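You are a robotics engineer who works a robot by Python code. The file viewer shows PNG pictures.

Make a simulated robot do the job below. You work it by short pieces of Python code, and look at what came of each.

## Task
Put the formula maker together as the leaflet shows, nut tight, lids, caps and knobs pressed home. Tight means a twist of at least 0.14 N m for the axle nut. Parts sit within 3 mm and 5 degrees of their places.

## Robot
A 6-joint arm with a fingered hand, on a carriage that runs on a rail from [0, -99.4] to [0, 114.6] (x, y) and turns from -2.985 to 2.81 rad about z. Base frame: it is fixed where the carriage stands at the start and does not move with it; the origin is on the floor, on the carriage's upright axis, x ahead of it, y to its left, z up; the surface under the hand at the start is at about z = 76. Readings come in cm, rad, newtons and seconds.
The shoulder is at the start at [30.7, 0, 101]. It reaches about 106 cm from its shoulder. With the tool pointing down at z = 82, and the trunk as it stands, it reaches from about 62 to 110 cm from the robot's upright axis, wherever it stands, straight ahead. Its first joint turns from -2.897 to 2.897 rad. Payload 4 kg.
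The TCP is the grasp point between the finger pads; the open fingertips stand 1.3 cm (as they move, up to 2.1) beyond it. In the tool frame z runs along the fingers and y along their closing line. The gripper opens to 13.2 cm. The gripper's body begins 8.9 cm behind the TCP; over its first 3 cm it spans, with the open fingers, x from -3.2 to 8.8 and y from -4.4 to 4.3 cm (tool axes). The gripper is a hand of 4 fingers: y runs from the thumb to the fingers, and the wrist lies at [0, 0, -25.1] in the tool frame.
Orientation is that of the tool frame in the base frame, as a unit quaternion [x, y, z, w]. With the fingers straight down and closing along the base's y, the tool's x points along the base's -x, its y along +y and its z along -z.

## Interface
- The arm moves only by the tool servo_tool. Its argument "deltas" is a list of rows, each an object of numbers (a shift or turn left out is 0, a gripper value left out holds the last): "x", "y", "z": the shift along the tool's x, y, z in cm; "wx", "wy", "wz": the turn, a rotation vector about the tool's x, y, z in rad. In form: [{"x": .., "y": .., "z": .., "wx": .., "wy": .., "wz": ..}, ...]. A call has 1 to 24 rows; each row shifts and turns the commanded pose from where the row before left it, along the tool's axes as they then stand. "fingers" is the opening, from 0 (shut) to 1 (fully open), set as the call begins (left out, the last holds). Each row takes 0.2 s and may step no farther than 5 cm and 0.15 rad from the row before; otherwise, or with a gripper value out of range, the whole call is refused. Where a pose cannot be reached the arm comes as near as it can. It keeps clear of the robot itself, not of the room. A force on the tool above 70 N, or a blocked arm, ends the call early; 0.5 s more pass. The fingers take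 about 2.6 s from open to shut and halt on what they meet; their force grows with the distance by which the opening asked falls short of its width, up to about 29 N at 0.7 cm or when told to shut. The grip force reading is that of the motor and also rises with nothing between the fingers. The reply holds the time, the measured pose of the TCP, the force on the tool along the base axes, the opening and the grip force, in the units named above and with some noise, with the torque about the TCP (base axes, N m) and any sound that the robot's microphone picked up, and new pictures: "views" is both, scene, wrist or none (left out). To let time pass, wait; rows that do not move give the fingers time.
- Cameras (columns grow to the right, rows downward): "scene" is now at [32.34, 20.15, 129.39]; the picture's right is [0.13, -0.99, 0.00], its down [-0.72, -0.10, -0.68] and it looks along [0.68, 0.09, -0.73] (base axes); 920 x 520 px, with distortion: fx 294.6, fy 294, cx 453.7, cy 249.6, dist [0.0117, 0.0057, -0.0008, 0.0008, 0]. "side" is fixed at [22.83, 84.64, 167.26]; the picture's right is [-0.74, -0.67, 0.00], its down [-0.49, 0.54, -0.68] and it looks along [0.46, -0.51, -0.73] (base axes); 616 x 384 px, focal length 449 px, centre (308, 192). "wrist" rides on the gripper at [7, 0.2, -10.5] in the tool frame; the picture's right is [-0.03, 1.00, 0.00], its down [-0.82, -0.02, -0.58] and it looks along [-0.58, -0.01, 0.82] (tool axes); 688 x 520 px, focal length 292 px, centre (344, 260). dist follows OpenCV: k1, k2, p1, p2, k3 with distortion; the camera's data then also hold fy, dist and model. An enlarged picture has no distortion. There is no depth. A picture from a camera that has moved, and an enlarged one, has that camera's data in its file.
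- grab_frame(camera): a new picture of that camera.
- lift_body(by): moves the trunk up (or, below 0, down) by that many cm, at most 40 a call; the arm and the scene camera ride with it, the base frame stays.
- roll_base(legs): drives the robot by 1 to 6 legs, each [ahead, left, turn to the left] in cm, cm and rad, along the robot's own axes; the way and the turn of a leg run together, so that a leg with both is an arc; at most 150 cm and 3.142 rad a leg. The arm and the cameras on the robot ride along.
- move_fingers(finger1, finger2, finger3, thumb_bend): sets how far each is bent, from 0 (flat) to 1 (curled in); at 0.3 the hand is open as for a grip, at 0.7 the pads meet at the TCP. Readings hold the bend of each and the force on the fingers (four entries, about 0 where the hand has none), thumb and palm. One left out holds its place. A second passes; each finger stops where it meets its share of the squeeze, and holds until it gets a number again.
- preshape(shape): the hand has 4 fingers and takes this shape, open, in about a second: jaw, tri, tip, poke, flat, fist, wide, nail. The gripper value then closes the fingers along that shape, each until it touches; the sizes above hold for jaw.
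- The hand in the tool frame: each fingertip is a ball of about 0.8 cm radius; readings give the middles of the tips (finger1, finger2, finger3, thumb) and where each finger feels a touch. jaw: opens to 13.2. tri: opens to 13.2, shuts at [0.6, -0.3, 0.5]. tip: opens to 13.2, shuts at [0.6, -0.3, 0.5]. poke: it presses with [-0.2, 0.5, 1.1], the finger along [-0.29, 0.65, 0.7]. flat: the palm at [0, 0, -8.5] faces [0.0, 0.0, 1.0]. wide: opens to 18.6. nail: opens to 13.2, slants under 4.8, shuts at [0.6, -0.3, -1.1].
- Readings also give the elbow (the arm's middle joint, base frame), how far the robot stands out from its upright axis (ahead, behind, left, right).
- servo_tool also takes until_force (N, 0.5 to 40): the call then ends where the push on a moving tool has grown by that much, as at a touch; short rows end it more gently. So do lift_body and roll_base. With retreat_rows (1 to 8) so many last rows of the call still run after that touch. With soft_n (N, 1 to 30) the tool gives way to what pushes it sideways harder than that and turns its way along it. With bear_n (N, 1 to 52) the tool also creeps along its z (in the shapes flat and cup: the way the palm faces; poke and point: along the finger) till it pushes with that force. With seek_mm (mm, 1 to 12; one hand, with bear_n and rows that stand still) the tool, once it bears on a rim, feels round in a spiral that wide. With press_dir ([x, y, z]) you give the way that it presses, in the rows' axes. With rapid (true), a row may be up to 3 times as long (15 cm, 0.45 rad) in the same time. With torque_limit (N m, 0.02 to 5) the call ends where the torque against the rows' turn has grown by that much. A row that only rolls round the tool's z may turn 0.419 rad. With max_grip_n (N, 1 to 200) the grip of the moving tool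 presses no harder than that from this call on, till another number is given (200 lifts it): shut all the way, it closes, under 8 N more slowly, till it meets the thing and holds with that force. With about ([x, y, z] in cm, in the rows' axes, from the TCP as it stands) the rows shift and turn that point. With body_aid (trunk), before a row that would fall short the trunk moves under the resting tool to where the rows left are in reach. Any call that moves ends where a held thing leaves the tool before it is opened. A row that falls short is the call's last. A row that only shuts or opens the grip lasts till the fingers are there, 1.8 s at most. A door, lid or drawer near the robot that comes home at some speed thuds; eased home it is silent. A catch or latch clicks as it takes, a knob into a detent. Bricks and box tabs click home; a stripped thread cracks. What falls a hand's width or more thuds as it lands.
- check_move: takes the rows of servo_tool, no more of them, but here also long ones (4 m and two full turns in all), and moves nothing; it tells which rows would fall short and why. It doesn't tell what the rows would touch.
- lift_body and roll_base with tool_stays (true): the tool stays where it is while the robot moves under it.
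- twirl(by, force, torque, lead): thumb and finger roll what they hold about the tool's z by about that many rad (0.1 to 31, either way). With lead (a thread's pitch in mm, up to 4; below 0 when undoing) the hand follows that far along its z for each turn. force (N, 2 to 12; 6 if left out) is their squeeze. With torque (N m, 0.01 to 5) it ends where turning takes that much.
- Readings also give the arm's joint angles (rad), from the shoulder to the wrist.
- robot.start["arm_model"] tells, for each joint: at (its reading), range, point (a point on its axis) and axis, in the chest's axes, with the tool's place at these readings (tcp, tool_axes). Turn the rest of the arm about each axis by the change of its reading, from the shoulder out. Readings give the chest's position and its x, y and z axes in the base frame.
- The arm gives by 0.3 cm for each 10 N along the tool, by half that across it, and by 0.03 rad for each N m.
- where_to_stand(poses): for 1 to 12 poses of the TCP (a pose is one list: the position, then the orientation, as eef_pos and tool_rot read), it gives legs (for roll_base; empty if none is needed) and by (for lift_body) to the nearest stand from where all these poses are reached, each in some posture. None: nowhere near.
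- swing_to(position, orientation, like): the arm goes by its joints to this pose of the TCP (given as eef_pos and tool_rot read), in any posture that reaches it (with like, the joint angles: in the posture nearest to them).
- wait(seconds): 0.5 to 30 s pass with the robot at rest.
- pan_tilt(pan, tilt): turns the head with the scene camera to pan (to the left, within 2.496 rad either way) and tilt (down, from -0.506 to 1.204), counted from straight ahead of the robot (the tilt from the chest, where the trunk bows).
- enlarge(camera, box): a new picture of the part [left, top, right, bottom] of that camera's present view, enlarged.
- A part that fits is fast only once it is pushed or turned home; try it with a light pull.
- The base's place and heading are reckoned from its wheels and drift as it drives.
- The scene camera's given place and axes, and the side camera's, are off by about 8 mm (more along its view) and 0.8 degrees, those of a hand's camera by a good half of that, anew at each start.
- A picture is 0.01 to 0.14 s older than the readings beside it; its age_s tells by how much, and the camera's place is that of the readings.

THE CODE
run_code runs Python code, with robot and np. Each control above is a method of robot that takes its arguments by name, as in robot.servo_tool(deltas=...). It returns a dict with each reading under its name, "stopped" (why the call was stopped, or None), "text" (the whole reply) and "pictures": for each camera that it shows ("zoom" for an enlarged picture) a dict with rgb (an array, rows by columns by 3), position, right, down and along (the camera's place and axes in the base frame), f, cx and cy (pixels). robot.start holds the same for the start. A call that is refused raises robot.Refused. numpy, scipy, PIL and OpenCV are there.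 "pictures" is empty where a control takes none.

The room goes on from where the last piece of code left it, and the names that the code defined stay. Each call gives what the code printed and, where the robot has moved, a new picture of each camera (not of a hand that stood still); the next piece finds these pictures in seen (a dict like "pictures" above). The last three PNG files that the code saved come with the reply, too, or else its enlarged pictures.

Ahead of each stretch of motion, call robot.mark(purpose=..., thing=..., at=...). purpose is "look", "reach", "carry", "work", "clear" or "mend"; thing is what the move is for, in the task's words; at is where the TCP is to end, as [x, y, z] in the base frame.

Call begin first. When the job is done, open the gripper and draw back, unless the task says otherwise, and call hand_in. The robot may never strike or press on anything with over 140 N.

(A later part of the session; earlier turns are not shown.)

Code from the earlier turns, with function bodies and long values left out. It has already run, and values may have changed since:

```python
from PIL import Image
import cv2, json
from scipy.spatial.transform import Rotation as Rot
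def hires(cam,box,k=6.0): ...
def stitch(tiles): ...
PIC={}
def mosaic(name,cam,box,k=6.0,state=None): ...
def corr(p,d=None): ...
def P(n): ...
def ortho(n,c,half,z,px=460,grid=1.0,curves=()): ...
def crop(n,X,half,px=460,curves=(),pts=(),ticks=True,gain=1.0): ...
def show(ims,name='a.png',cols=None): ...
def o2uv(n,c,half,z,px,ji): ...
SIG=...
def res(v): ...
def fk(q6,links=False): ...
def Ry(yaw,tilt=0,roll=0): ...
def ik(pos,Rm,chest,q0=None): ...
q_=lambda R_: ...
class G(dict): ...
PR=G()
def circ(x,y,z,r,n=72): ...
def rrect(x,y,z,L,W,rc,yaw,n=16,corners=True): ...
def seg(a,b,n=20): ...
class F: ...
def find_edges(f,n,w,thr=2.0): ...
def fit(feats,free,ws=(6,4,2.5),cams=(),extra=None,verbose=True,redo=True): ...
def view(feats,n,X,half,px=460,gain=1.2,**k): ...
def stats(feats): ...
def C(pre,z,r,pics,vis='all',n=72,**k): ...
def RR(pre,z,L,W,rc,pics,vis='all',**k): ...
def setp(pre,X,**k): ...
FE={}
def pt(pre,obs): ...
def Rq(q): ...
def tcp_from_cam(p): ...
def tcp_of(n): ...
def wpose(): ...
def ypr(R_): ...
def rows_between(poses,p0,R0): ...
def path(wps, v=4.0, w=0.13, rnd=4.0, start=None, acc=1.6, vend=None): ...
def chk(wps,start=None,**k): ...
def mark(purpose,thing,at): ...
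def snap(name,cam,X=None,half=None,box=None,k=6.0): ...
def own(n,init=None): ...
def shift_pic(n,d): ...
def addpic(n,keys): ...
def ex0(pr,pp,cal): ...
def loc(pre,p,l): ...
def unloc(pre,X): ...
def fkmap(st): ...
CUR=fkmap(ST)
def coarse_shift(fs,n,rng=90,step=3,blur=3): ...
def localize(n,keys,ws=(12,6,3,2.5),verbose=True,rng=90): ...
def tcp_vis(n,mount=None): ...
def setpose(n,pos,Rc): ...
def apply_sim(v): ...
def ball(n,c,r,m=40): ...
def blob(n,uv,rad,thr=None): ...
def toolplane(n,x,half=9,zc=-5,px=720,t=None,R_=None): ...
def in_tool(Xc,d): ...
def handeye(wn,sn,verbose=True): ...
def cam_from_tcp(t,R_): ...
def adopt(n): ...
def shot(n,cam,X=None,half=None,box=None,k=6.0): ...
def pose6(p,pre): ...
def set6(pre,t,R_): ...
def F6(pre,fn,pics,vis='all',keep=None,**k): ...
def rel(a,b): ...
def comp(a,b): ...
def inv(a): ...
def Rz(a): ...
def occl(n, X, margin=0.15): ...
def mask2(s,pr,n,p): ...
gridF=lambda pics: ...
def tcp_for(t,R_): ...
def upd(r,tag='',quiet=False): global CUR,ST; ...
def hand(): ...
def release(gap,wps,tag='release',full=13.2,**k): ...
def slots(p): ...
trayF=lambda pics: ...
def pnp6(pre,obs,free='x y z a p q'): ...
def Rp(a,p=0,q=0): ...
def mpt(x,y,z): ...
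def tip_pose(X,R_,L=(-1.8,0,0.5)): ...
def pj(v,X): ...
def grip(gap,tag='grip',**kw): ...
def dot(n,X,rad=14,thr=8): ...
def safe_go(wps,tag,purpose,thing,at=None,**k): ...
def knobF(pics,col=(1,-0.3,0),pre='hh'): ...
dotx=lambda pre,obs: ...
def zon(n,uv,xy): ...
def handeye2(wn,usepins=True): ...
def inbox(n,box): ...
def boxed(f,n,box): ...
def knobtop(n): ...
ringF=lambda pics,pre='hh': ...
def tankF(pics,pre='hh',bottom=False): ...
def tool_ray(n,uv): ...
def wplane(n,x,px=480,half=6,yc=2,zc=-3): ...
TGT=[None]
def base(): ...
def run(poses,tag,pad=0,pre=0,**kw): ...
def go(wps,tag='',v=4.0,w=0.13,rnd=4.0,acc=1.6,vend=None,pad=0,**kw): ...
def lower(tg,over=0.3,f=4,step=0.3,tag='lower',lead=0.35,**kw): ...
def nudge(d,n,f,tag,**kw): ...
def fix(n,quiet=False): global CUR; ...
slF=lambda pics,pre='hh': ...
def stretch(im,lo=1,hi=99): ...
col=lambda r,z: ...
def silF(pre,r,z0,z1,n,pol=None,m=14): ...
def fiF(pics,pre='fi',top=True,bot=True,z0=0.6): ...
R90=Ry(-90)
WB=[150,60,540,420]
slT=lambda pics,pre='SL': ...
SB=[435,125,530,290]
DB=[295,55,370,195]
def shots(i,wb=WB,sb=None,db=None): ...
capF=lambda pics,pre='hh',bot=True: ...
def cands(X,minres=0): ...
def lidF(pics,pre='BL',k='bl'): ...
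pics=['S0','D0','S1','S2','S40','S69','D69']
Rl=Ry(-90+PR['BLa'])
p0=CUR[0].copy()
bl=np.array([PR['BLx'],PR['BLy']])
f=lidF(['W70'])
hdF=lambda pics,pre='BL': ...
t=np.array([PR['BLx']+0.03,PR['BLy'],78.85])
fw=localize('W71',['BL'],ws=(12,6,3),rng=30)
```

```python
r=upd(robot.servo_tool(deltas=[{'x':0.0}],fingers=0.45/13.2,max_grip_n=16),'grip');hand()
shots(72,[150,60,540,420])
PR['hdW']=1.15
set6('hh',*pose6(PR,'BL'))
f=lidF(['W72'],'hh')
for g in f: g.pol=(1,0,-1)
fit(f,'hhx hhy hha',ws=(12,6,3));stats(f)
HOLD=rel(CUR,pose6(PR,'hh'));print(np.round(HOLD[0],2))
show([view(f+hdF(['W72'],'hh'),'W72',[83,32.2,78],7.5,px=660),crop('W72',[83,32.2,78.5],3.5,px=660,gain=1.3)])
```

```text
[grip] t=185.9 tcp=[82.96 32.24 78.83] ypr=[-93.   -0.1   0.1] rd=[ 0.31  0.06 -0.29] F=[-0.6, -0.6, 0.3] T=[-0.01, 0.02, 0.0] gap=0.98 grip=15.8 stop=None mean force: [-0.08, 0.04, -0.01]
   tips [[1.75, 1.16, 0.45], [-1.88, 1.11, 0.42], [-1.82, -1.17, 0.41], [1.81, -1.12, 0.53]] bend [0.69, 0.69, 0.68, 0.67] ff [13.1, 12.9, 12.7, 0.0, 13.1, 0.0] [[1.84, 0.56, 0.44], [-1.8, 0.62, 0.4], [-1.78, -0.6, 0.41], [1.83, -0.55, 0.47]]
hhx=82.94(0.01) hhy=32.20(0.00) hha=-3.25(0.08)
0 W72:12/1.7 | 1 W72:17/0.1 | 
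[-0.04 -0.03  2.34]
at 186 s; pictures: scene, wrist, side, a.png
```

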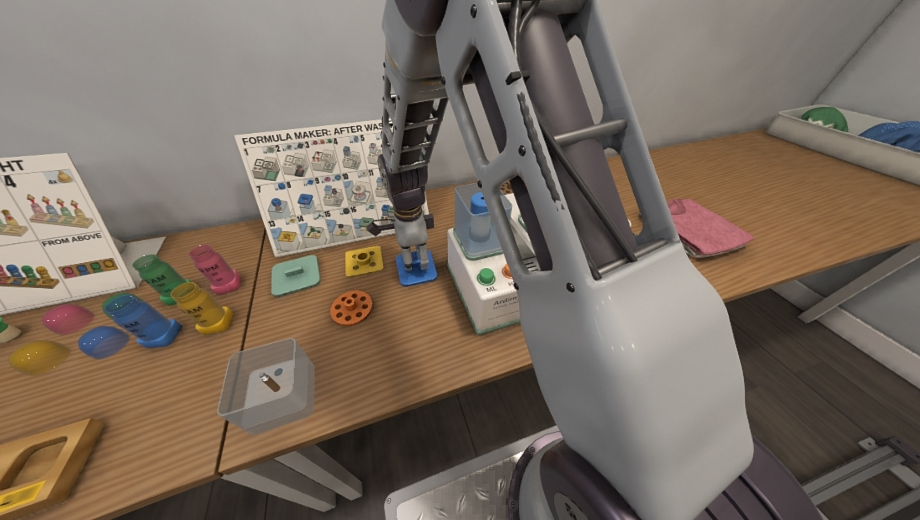

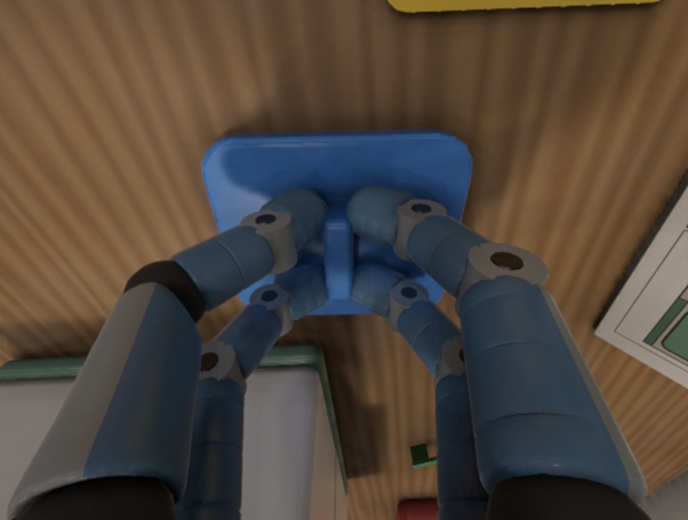

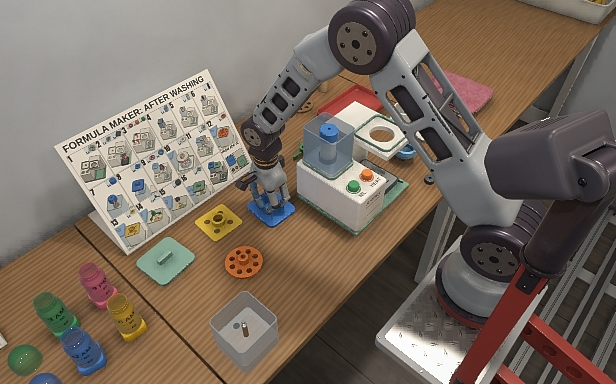

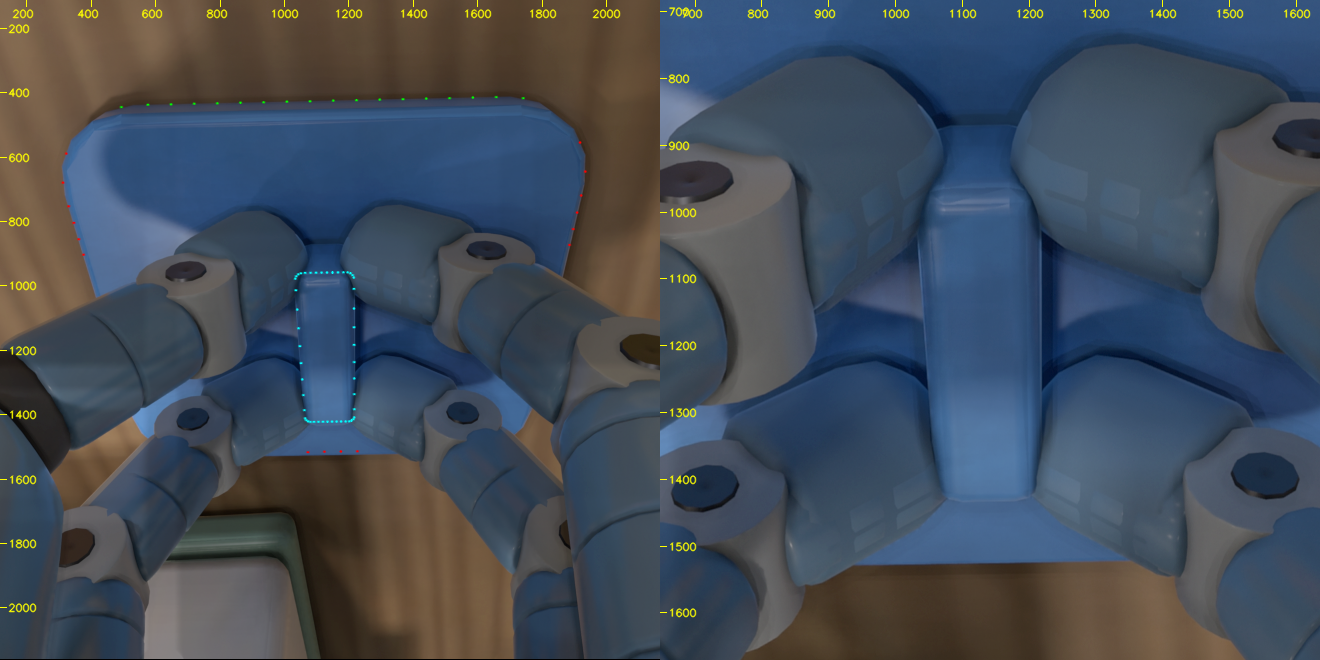

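```python
TKyaw=PR['TKa']-90
tg=tcp_for([PR['TKx'],PR['TKy'],101.5],Rz(TKyaw));print(tg[0],ypr(tg[1]))
p0=CUR[0].copy()
r=safe_go([([p0[0],p0[1],106.5],CUR[1]),(tg[0]+[0,0,2.2],tg[1]),tg],'carry','carry','blue lid',at=[75.0,19.0,102.4],rnd=[5,2]);hand()
shots(73,WB,SB,DB)
set6('hh',*comp(CUR,HOLD));print(np.round(pose6(PR,'hh')[0],2))
f=lidF(['W73','S73','D73'],'hh')
show([view(f,n,[75,19,100.5],8,px=440,gain=1.3) for n in ['W73','S73','D73']])
```

```text
[ 75.036  19.077 103.835] [-89.656  -0.084   0.055]
rows 14 margin 0.63
[carry] t=189.2 tcp=[ 75.01  19.08 103.78] ypr=[-89.8   0.1   0.3] rd=[ 0.29  0.02 -0.39] F=[0.2, -0.1, 0.6] T=[0.04, 0.03, 0.0] gap=0.99 grip=15.8 stop=None 
   err [-0.03 -0.   -0.05]
   tips [[1.75, 1.16, 0.45], [-1.88, 1.11, 0.42], [-1.74, -1.03, 0.36], [1.87, -1.11, 0.43]] bend [0.69, 0.69, 0.68, 0.67] ff [13.1, 13.1, 13.1, 0.0, 13.3, 0.0] [[1.77, 0.58, 0.48], [-1.84, 0.62, 0.41], [-1.81, -0.59, 0.41], [1.81, -0.58, 0.39]]
[ 75.    19.04 101.45]
at 189 s; pictures: scene, wrist, side, a.png
```

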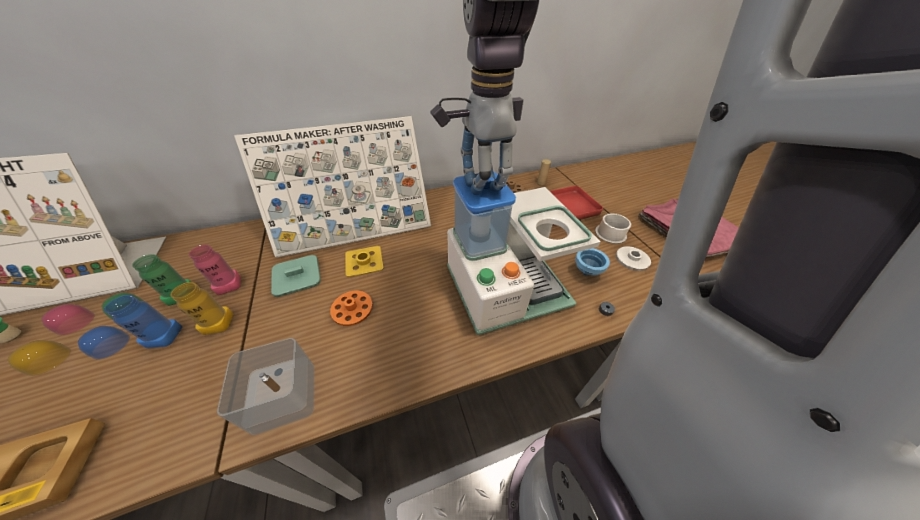

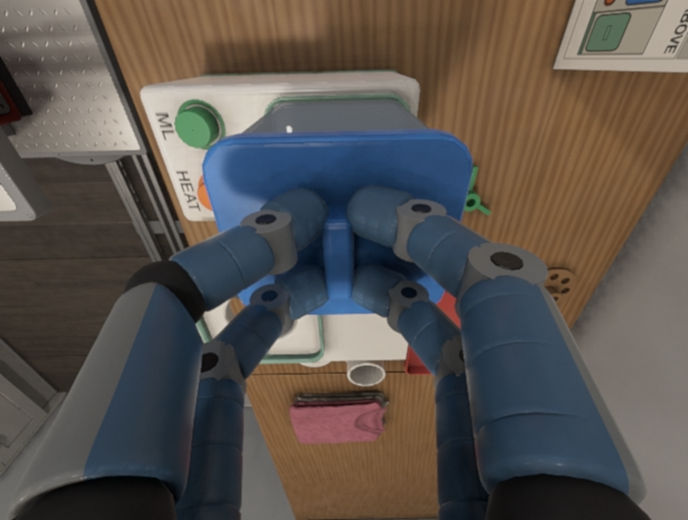

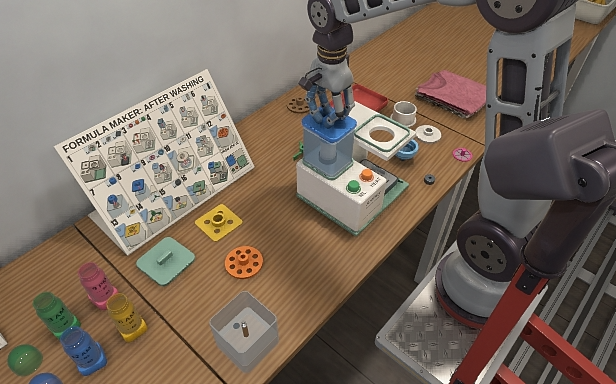

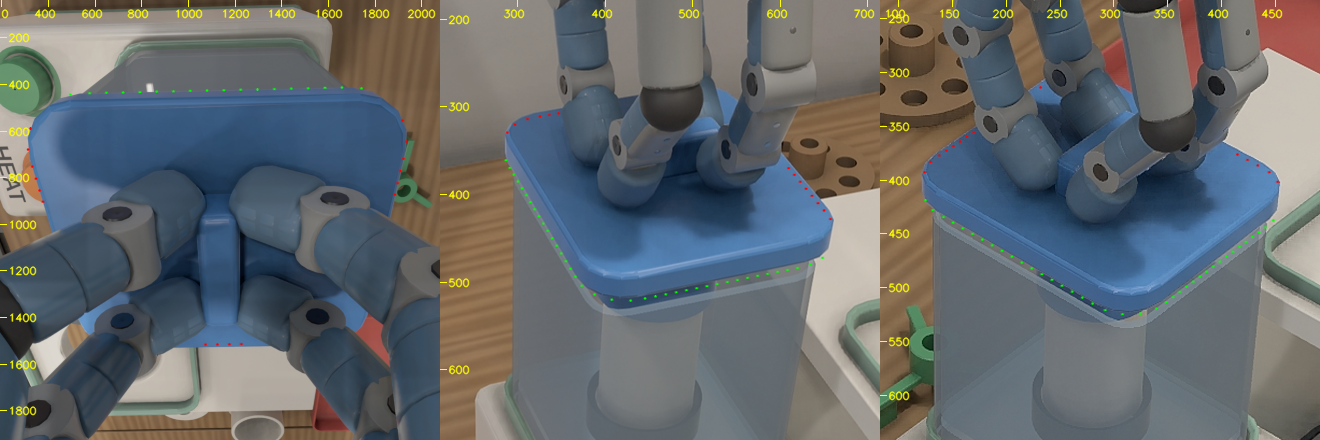

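```python
show([stretch(crop('S73',[70.5,22.5,101.2],3,px=440,ticks=False)),stretch(crop('S73',[70.5,16,101.2],3,px=440,ticks=False)),stretch(crop('D73',[70.5,22.5,101.2],3,px=440,ticks=False)),
      stretch(crop('S73',[79.5,23,101.2],3,px=440,ticks=False)),stretch(crop('D73',[79.5,23,101.2],3,px=440,ticks=False)),stretch(crop('D73',[70.5,15.5,101.2],3,px=440,ticks=False))],cols=3)
```

```text
at 189 s; pictures: a.png
```

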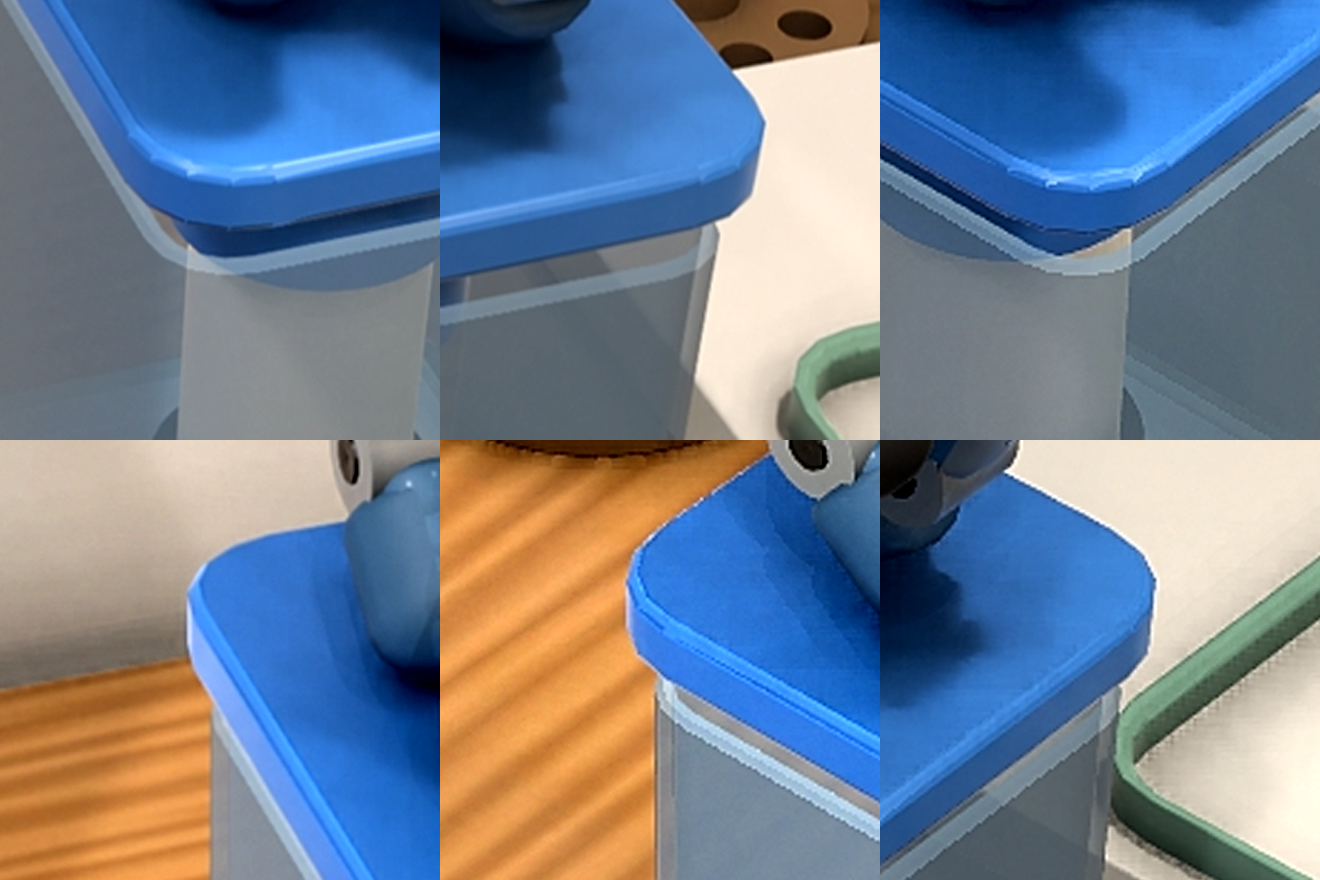

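```python
f=lidF(['S73','D73'],'hh')
for g in f: g.pol=(1,0.2,-0.6)
PR['hhz']+=0.15
fit(f,'hhx hhy hhz hha hhp hhq',ws=(10,5,3));stats(f)
f2=lidF(['S73','D73','W73'],'hh')
for g in f2: g.pol=(1,0.2,-0.6)
fit(f2,'hhx hhy hhz hha hhp hhq',ws=(10,5,3),cams=('W73',));stats(f2)
set6('T2',*pose6(PR,'TK'))
tk=[F6('T2',lambda p:rrect(0,0,p.taz-p.tz,p.toL,p.toW,p.tarc,0),['S73','D73'],'near',pol=(-1,-1,-1))]
fit(tk,'T2x T2y T2a',ws=(4,2.5));stats(tk)
show([view(f2+tk,n,[75,19,101],7.5,px=660,gain=1.3) for n in ['S73','D73']])
```

```text
hhx=75.06(0.04) hhy=19.01(0.03) hhz=101.58(0.04) hha=-0.23(0.34) hhp=-0.07(0.22) hhq=-0.29(0.28)
0 S73:13/0.3 D73:14/0.1 | 1 S73:39/0.4 D73:39/0.3 | 
hhx=75.07(0.04) hhy=19.01(0.03) hhz=101.58(0.04) hha=-0.11(0.14) hhp=-0.13(0.21) hhq=-0.39(0.15)
W73 [ 0.041  0.039 -0.025  0.    -0.     0.   ] [0.045 0.022 0.048 0.001 0.002 0.002]
0 S73:13/0.4 D73:14/0.1 W73:12/0.1 | 1 S73:39/0.5 D73:39/0.2 W73:18/0.5 | 
T2x=74.92(0.02) T2y=19.12(0.01) T2a=89.88(0.31)
0 S73:39/0.4 D73:39/0.5 |
at 189 s; pictures: a.png
```

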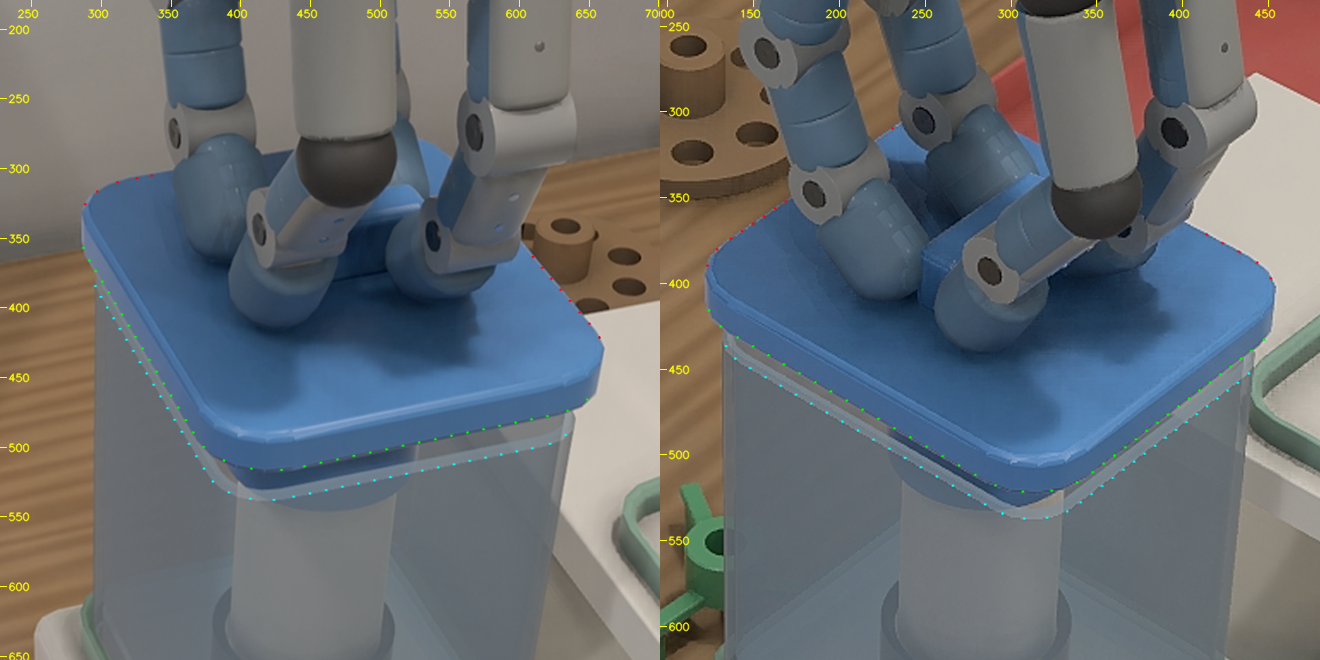

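```python
mark('work','blue lid',[75.0,19.0,102.3])
HOLD=rel(CUR,pose6(PR,'hh'))
TGT[0]=None;p0=CUR[0].copy();R0=Rot.from_euler('ZYX',[0.1,0.05,0.25],degrees=True).as_matrix()@CUR[1]
poses=[(p0+[-0.07,0.02,dz],R0) for dz in [-0.2,-0.45,-0.7,-0.9,-1.1,-1.3,-1.5,-1.7,-1.9,-2.1]]
r=run(poses,'press',until_force=14);hand()
shots(74,WB,SB,DB)
set6('hh',*comp(CUR,HOLD));print(np.round(pose6(PR,'hh')[0],2))
f=lidF(['S74','D74'],'hh')
for g in f: g.pol=(1,0.2,-0.6)
fit(f,'hhx hhy hhz hha hhp hhq',ws=(10,5,3));stats(f)
show([view(f,n,[75,19,101],7.5,px=660,gain=1.3) for n in ['S74','D74']])
```

```text
[press] t=191.4 tcp=[ 74.93  19.08 102.26] ypr=[-89.4   0.1   0.2] rd=[ 0.35 -0.01 -0.31] F=[-1.5, 0.0, 13.2] T=[0.02, 0.02, -0.01] gap=1.10 grip=15.7 stop=None 
   err [-0.01 -0.02  0.57]
   tips [[1.75, 1.16, 0.45], [-1.86, 1.09, 0.46], [-1.74, -1.03, 0.36], [1.87, -1.11, 0.43]] bend [0.69, 0.69, 0.69, 0.67] ff [15.8, 14.3, 15.4, 0.1, 16.9, 0.1] [[1.84, 0.59, 0.43], [-1.82, 0.6, 0.45], [-1.77, -0.65, 0.34], [1.8, -0.61, 0.52]]
[ 74.98  19.02 100.06]
hhx=75.08(0.04) hhy=18.99(0.03) hhz=100.14(0.04) hha=0.31(0.32) hhp=-0.01(0.23) hhq=-0.34(0.27)
0 S74:12/0.2 D74:13/0.3 | 1 S74:39/0.1 D74:39/0.2 |
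at 191 s; pictures: scene, wrist, side, a.png
```

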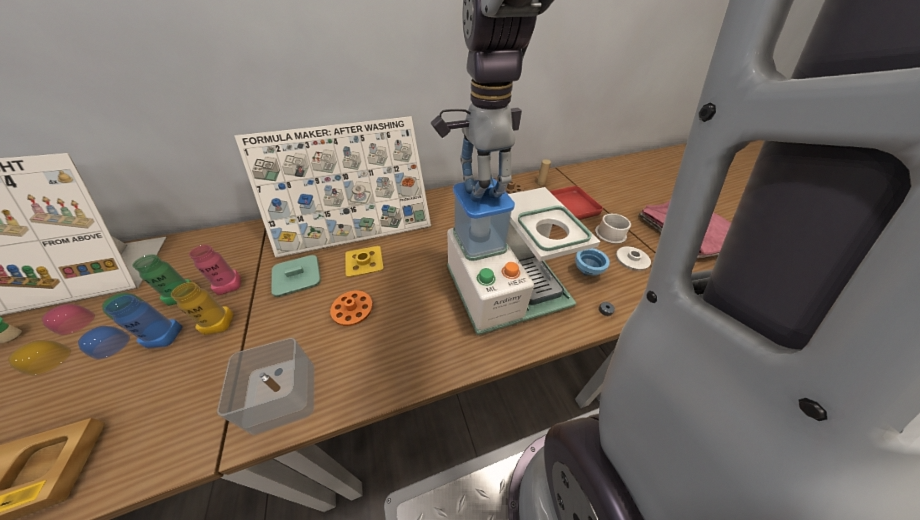

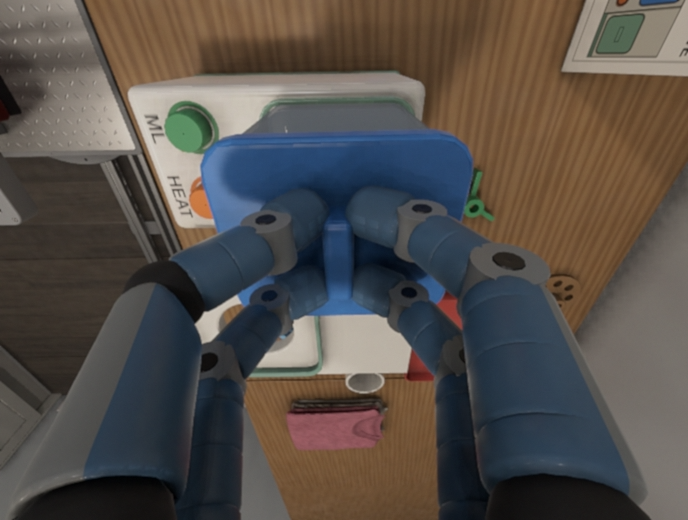

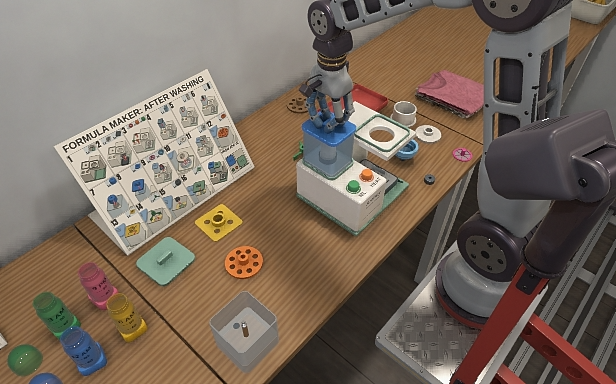

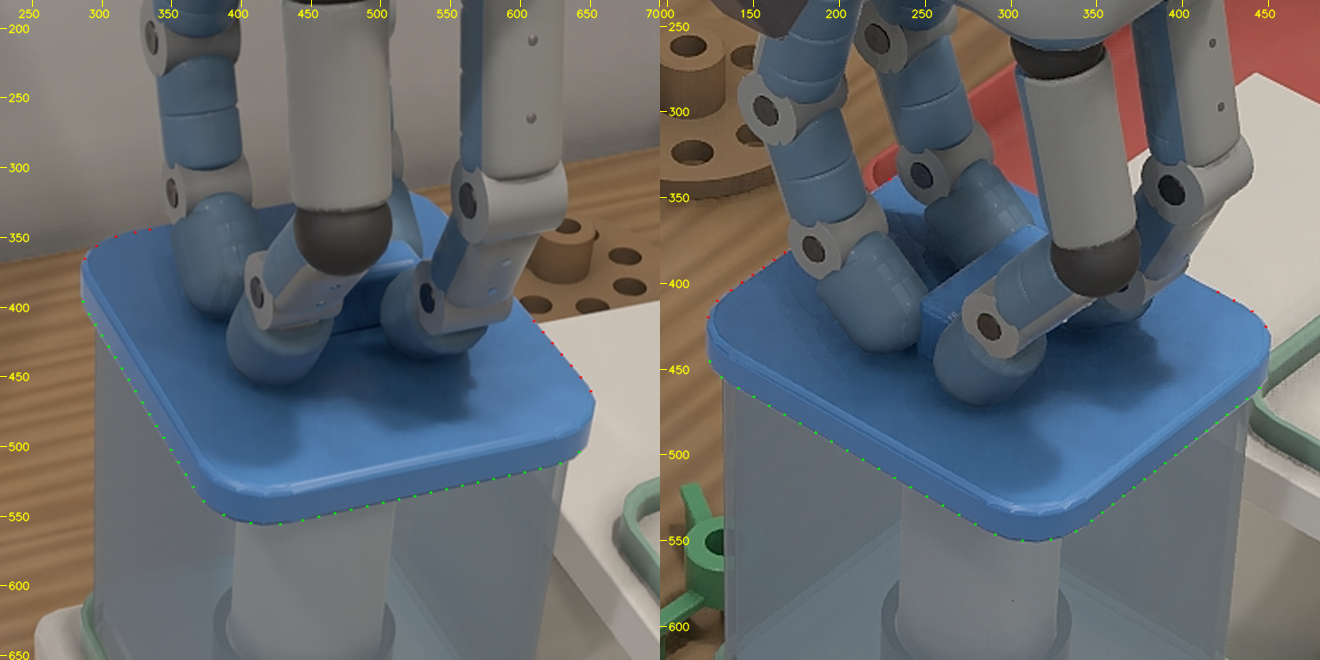

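```python
r=upd(robot.servo_tool(deltas=[{'z':0.14}]*4+[{'z':0.0}],until_force=16),'press2');TGT[0]=None;hand()
shots(75,WB,SB,DB)
f=lidF(['S75','D75'],'hh')
for g in f: g.pol=(1,0.2,-0.6)
fit(f,'hhx hhy hhz hha hhp hhq',ws=(6,3));stats(f)
show([view(f,n,[75,19,101],7.5,px=660,gain=1.3) for n in ['S75','D75']])
```

```text
[press2] t=192.6 tcp=[ 75.07  19.13 102.15] ypr=[-89.2   0.1   0.3] rd=[ 0.19  0.11 -0.29] F=[-3.1, 0.2, 23.7] T=[0.07, 0.14, 0.06] gap=1.18 grip=16.3 stop=None heard: snap
   tips [[1.75, 1.16, 0.45], [-1.86, 1.09, 0.46], [-1.74, -1.03, 0.36], [1.87, -1.11, 0.43]] bend [0.69, 0.69, 0.69, 0.67] ff [15.6, 17.6, 17.0, 0.1, 22.2, 0.0] [[1.8, 0.63, 0.35], [-1.81, 0.67, 0.46], [-1.86, -0.69, 0.42], [1.83, -0.82, 0.61]]
hhx=75.05(0.04) hhy=19.01(0.03) hhz=100.04(0.04) hha=0.30(0.32) hhp=-0.08(0.25) hhq=-0.30(0.26)
0 S75:13/0.2 D75:12/0.3 | 1 S75:39/0.1 D75:39/0.1 |
at 193 s; pictures: scene, wrist, side, a.png
```

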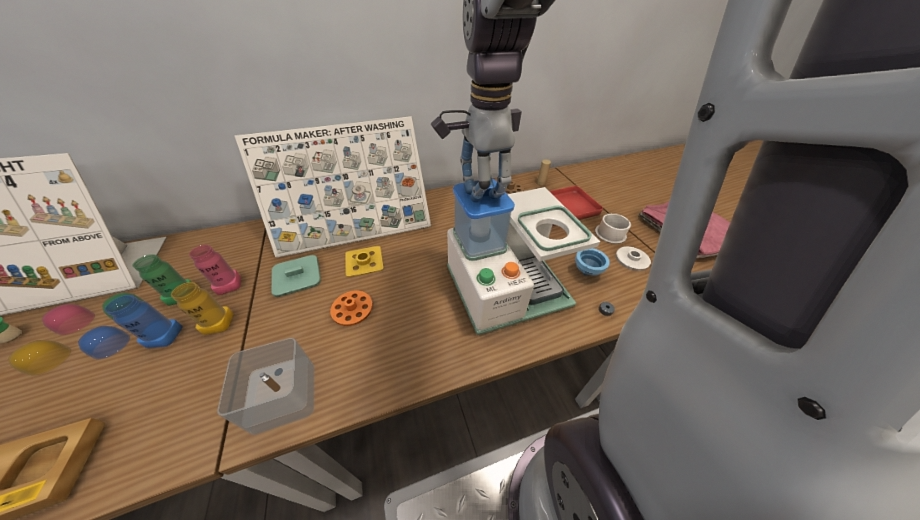

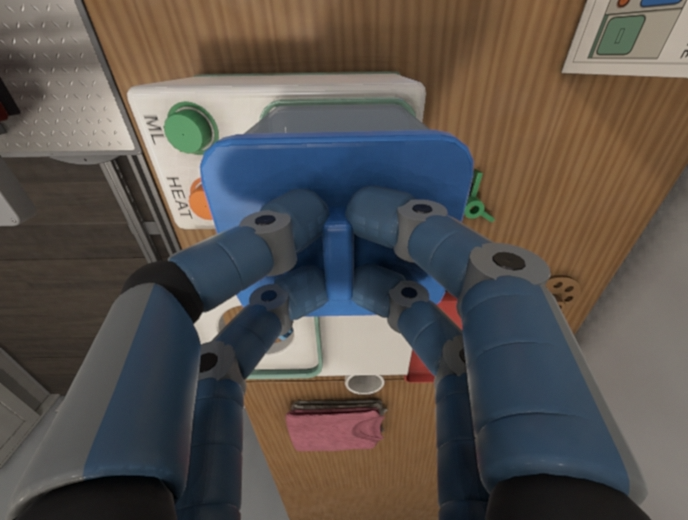

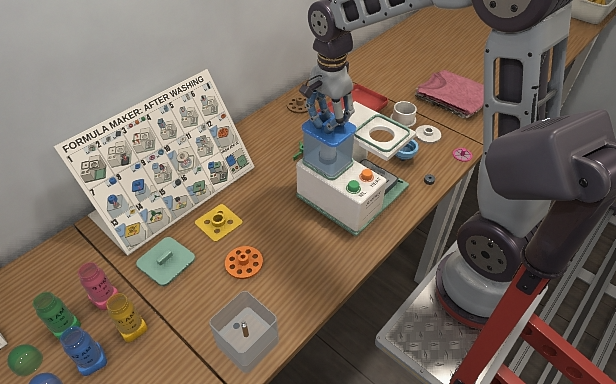

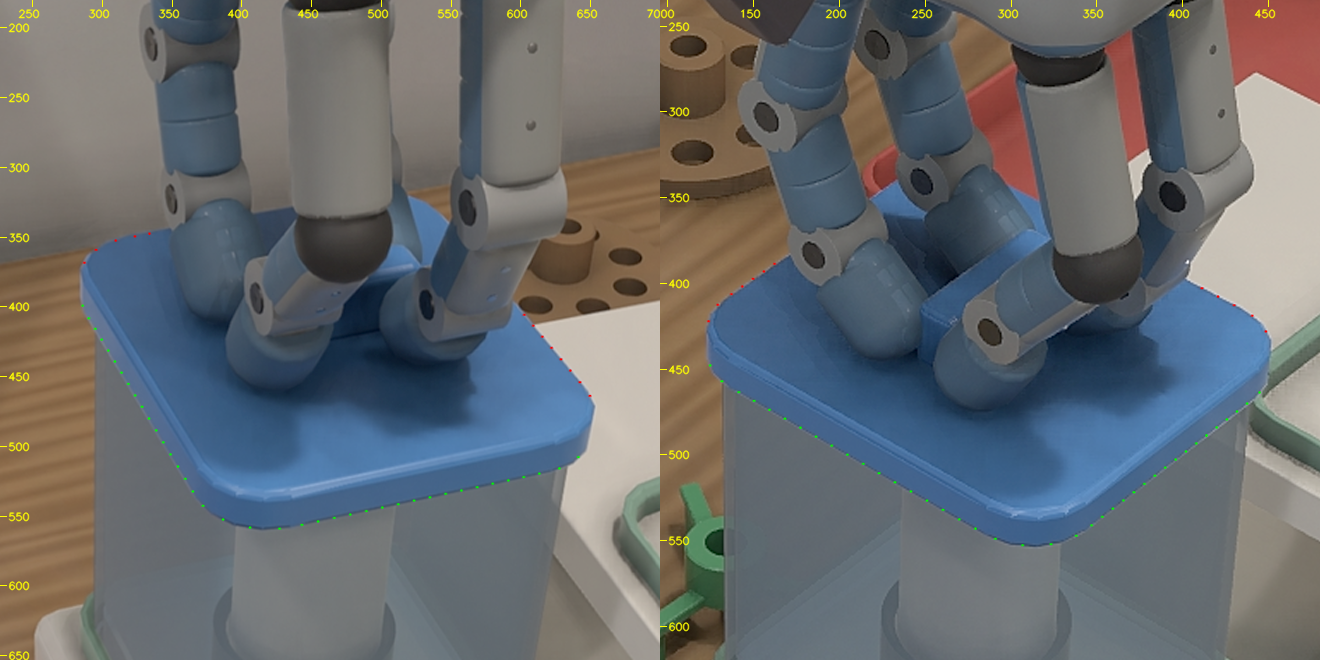

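```python
mark('clear','blue lid',CUR[0]+[0,0,0.2])
r=upd(robot.servo_tool(deltas=[{'z':-0.35},{'z':-0.35},{'z':-0.25}]),'ease');TGT[0]=None
r=upd(robot.servo_tool(deltas=[{'x':0.0}]*2,fingers=2.6/13.2),'open');hand()
print([n for n in PIC if n.startswith('L')]);
snap('L2','scene',None,None,[240,135,432,255],6.0)
im=PIC['L2']['rgb'];print(im.shape)
Image.fromarray(cv2.resize(im,None,fx=1.3,fy=1.3,interpolation=cv2.INTER_CUBIC)).save('a.png')
Image.fromarray(PIC['L1']['rgb']).save('b.png');print(PIC['L1']['rgb'].shape)
```

```text
[ease] t=193.4 tcp=[ 74.84  19.17 102.23] ypr=[-89.4   0.1   0.2] rd=[ 0.48 -0.05 -0.34] F=[-1.1, 0.3, 3.4] T=[0.04, 0.03, 0.01] gap=1.16 grip=16.1 stop=None 
[open] t=195.3 tcp=[ 74.86  19.24 102.36] ypr=[-89.2   0.1   0.3] rd=[ 0.27 -0.16 -0.43] F=[-0.3, 0.2, 1.9] T=[0.0, 0.05, 0.04] gap=2.51 grip=0.1 stop=None mean force: [0.21, 0.07, 1.16]
   tips [[1.85, 2.04, 0.5], [-1.84, 2.1, 0.46], [-1.73, -1.98, 0.56], [1.73, -2.11, 0.4]] bend [0.62, 0.62, 0.63, 0.63] ff [0.1, 0.3, 0.4, 0.0, 1.0, 0.0] [None, [-1.86, 2.01, 1.44], [-1.89, -1.92, 1.39], [2.05, -2.31, 1.39]]
['L1']
(716, 1149, 3)
(882, 1185, 3)
at 195 s; pictures: scene, wrist, side, a.png, b.png
```

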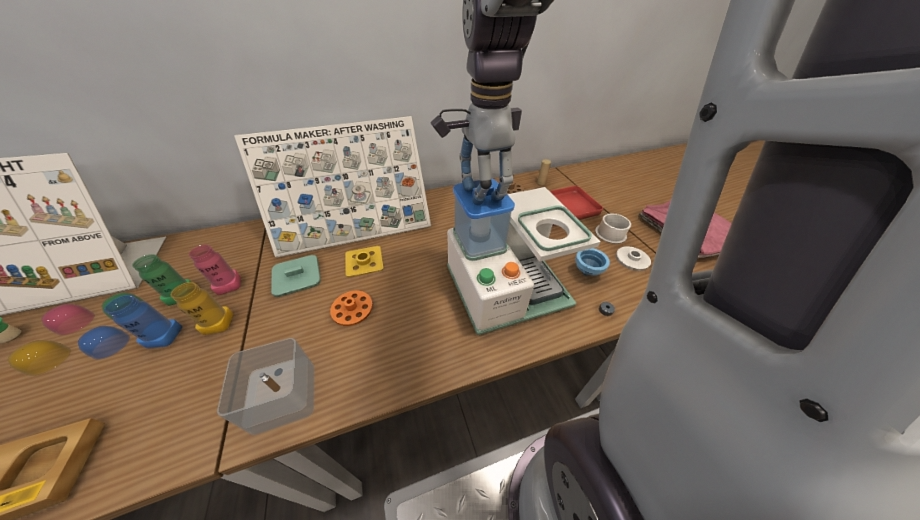

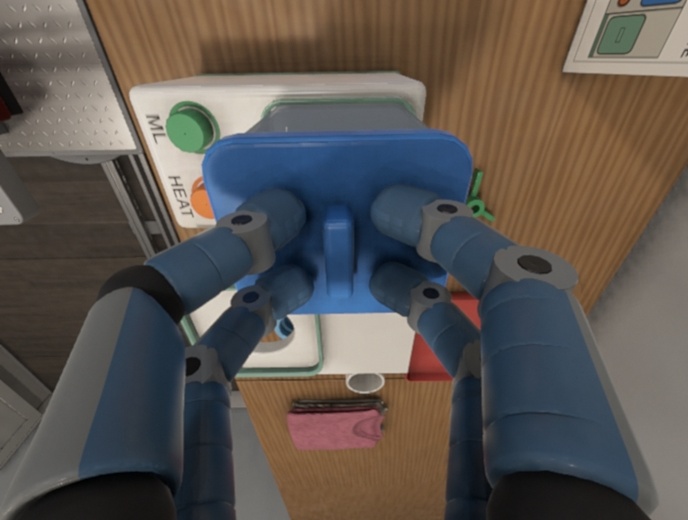

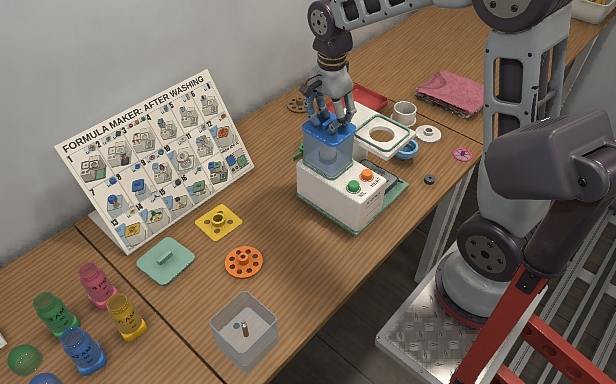

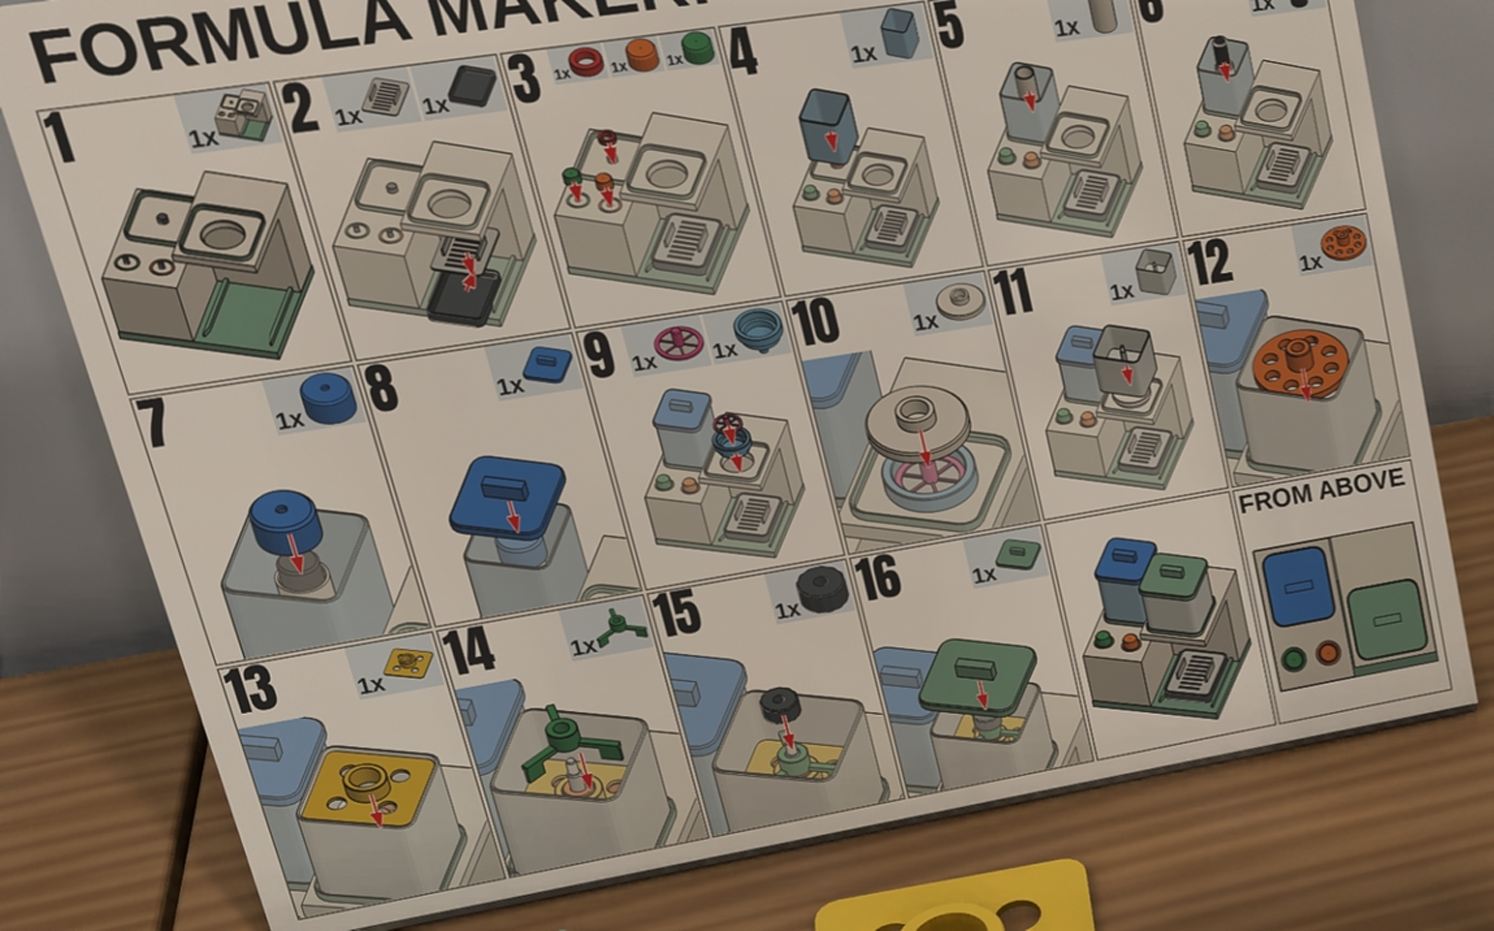

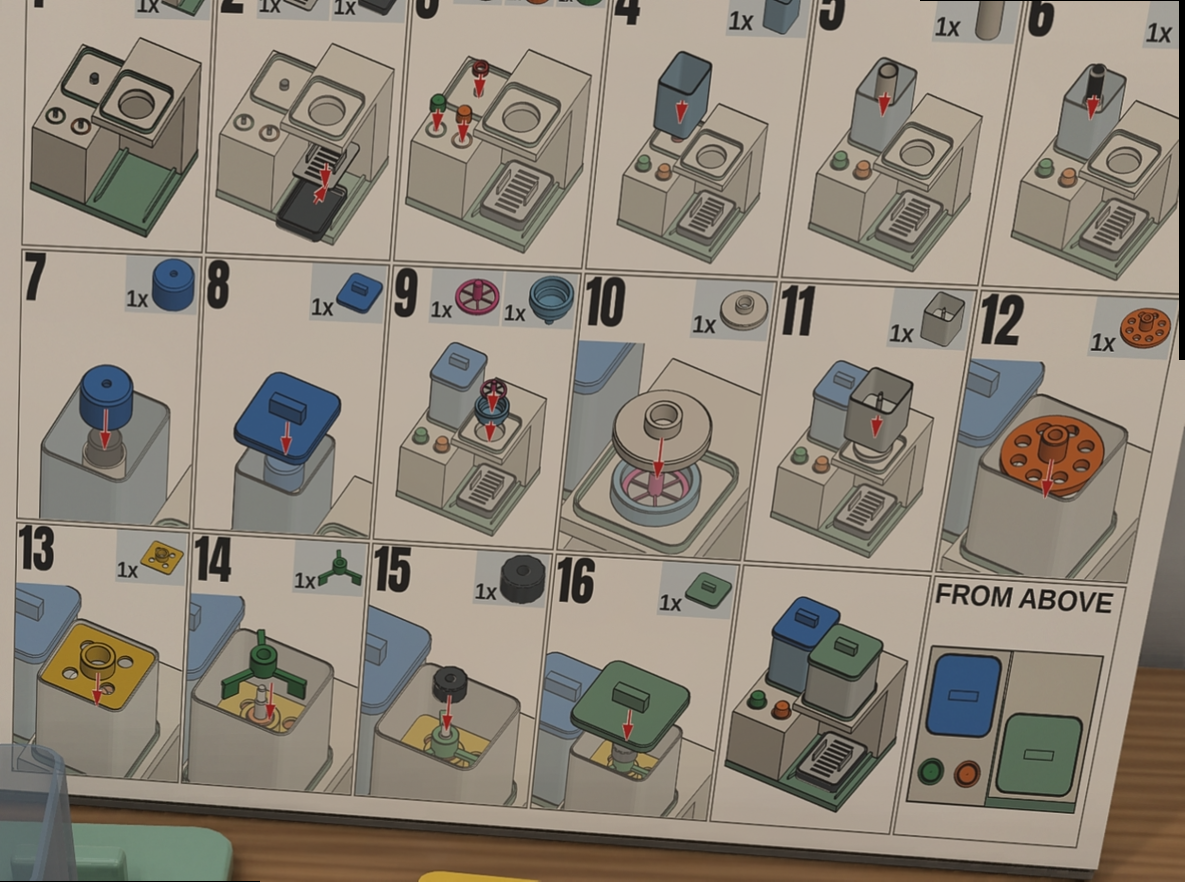

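```python
X=np.array([68.05,-7.8,79.5])
shot('S76','scene',box=[565,235,680,325]);shot('D76','side',box=[350,105,480,195]);SIG['D76']=SIG['D47']
c=[n for n in cands(X) if n!='L2'];print(c)
for i,f_ in enumerate(FE['funnel']): print(i,f_.vis,f_.pics,np.round(f_.fn(PR)[0][0],2))
show([crop(n,X,5.5,px=330,gain=1.3) for n in c][:20],cols=4)
```

```text
['S0', 'D0', 'W0', 'S1', 'W1', 'S2', 'W13', 'S13', 'S14', 'S15', 'W17', 'D17', 'W18', 'D18', 'W26', 'W28', 'W37', 'S40', 'W40', 'W49', 'S49', 'D49', 'S52', 'W53', 'W54', 'W55', 'W56', 'W59', 'W60', 'W61', 'W62', 'W64', 'W65', 'W66', 'W67', 'W68', 'W73', 'W74', 'W75', 'S76', 'D76']
0 all ['S0', 'W0', 'S1', 'W1', 'S2', 'S40'] [70.95 -7.8  81.94]
1 far ['S0', 'W0', 'W1'] [71.79 -7.8  81.82]
2 far ['S0', 'W0', 'W1'] [70.44 -7.8  80.65]
at 195 s; pictures: a.png
```

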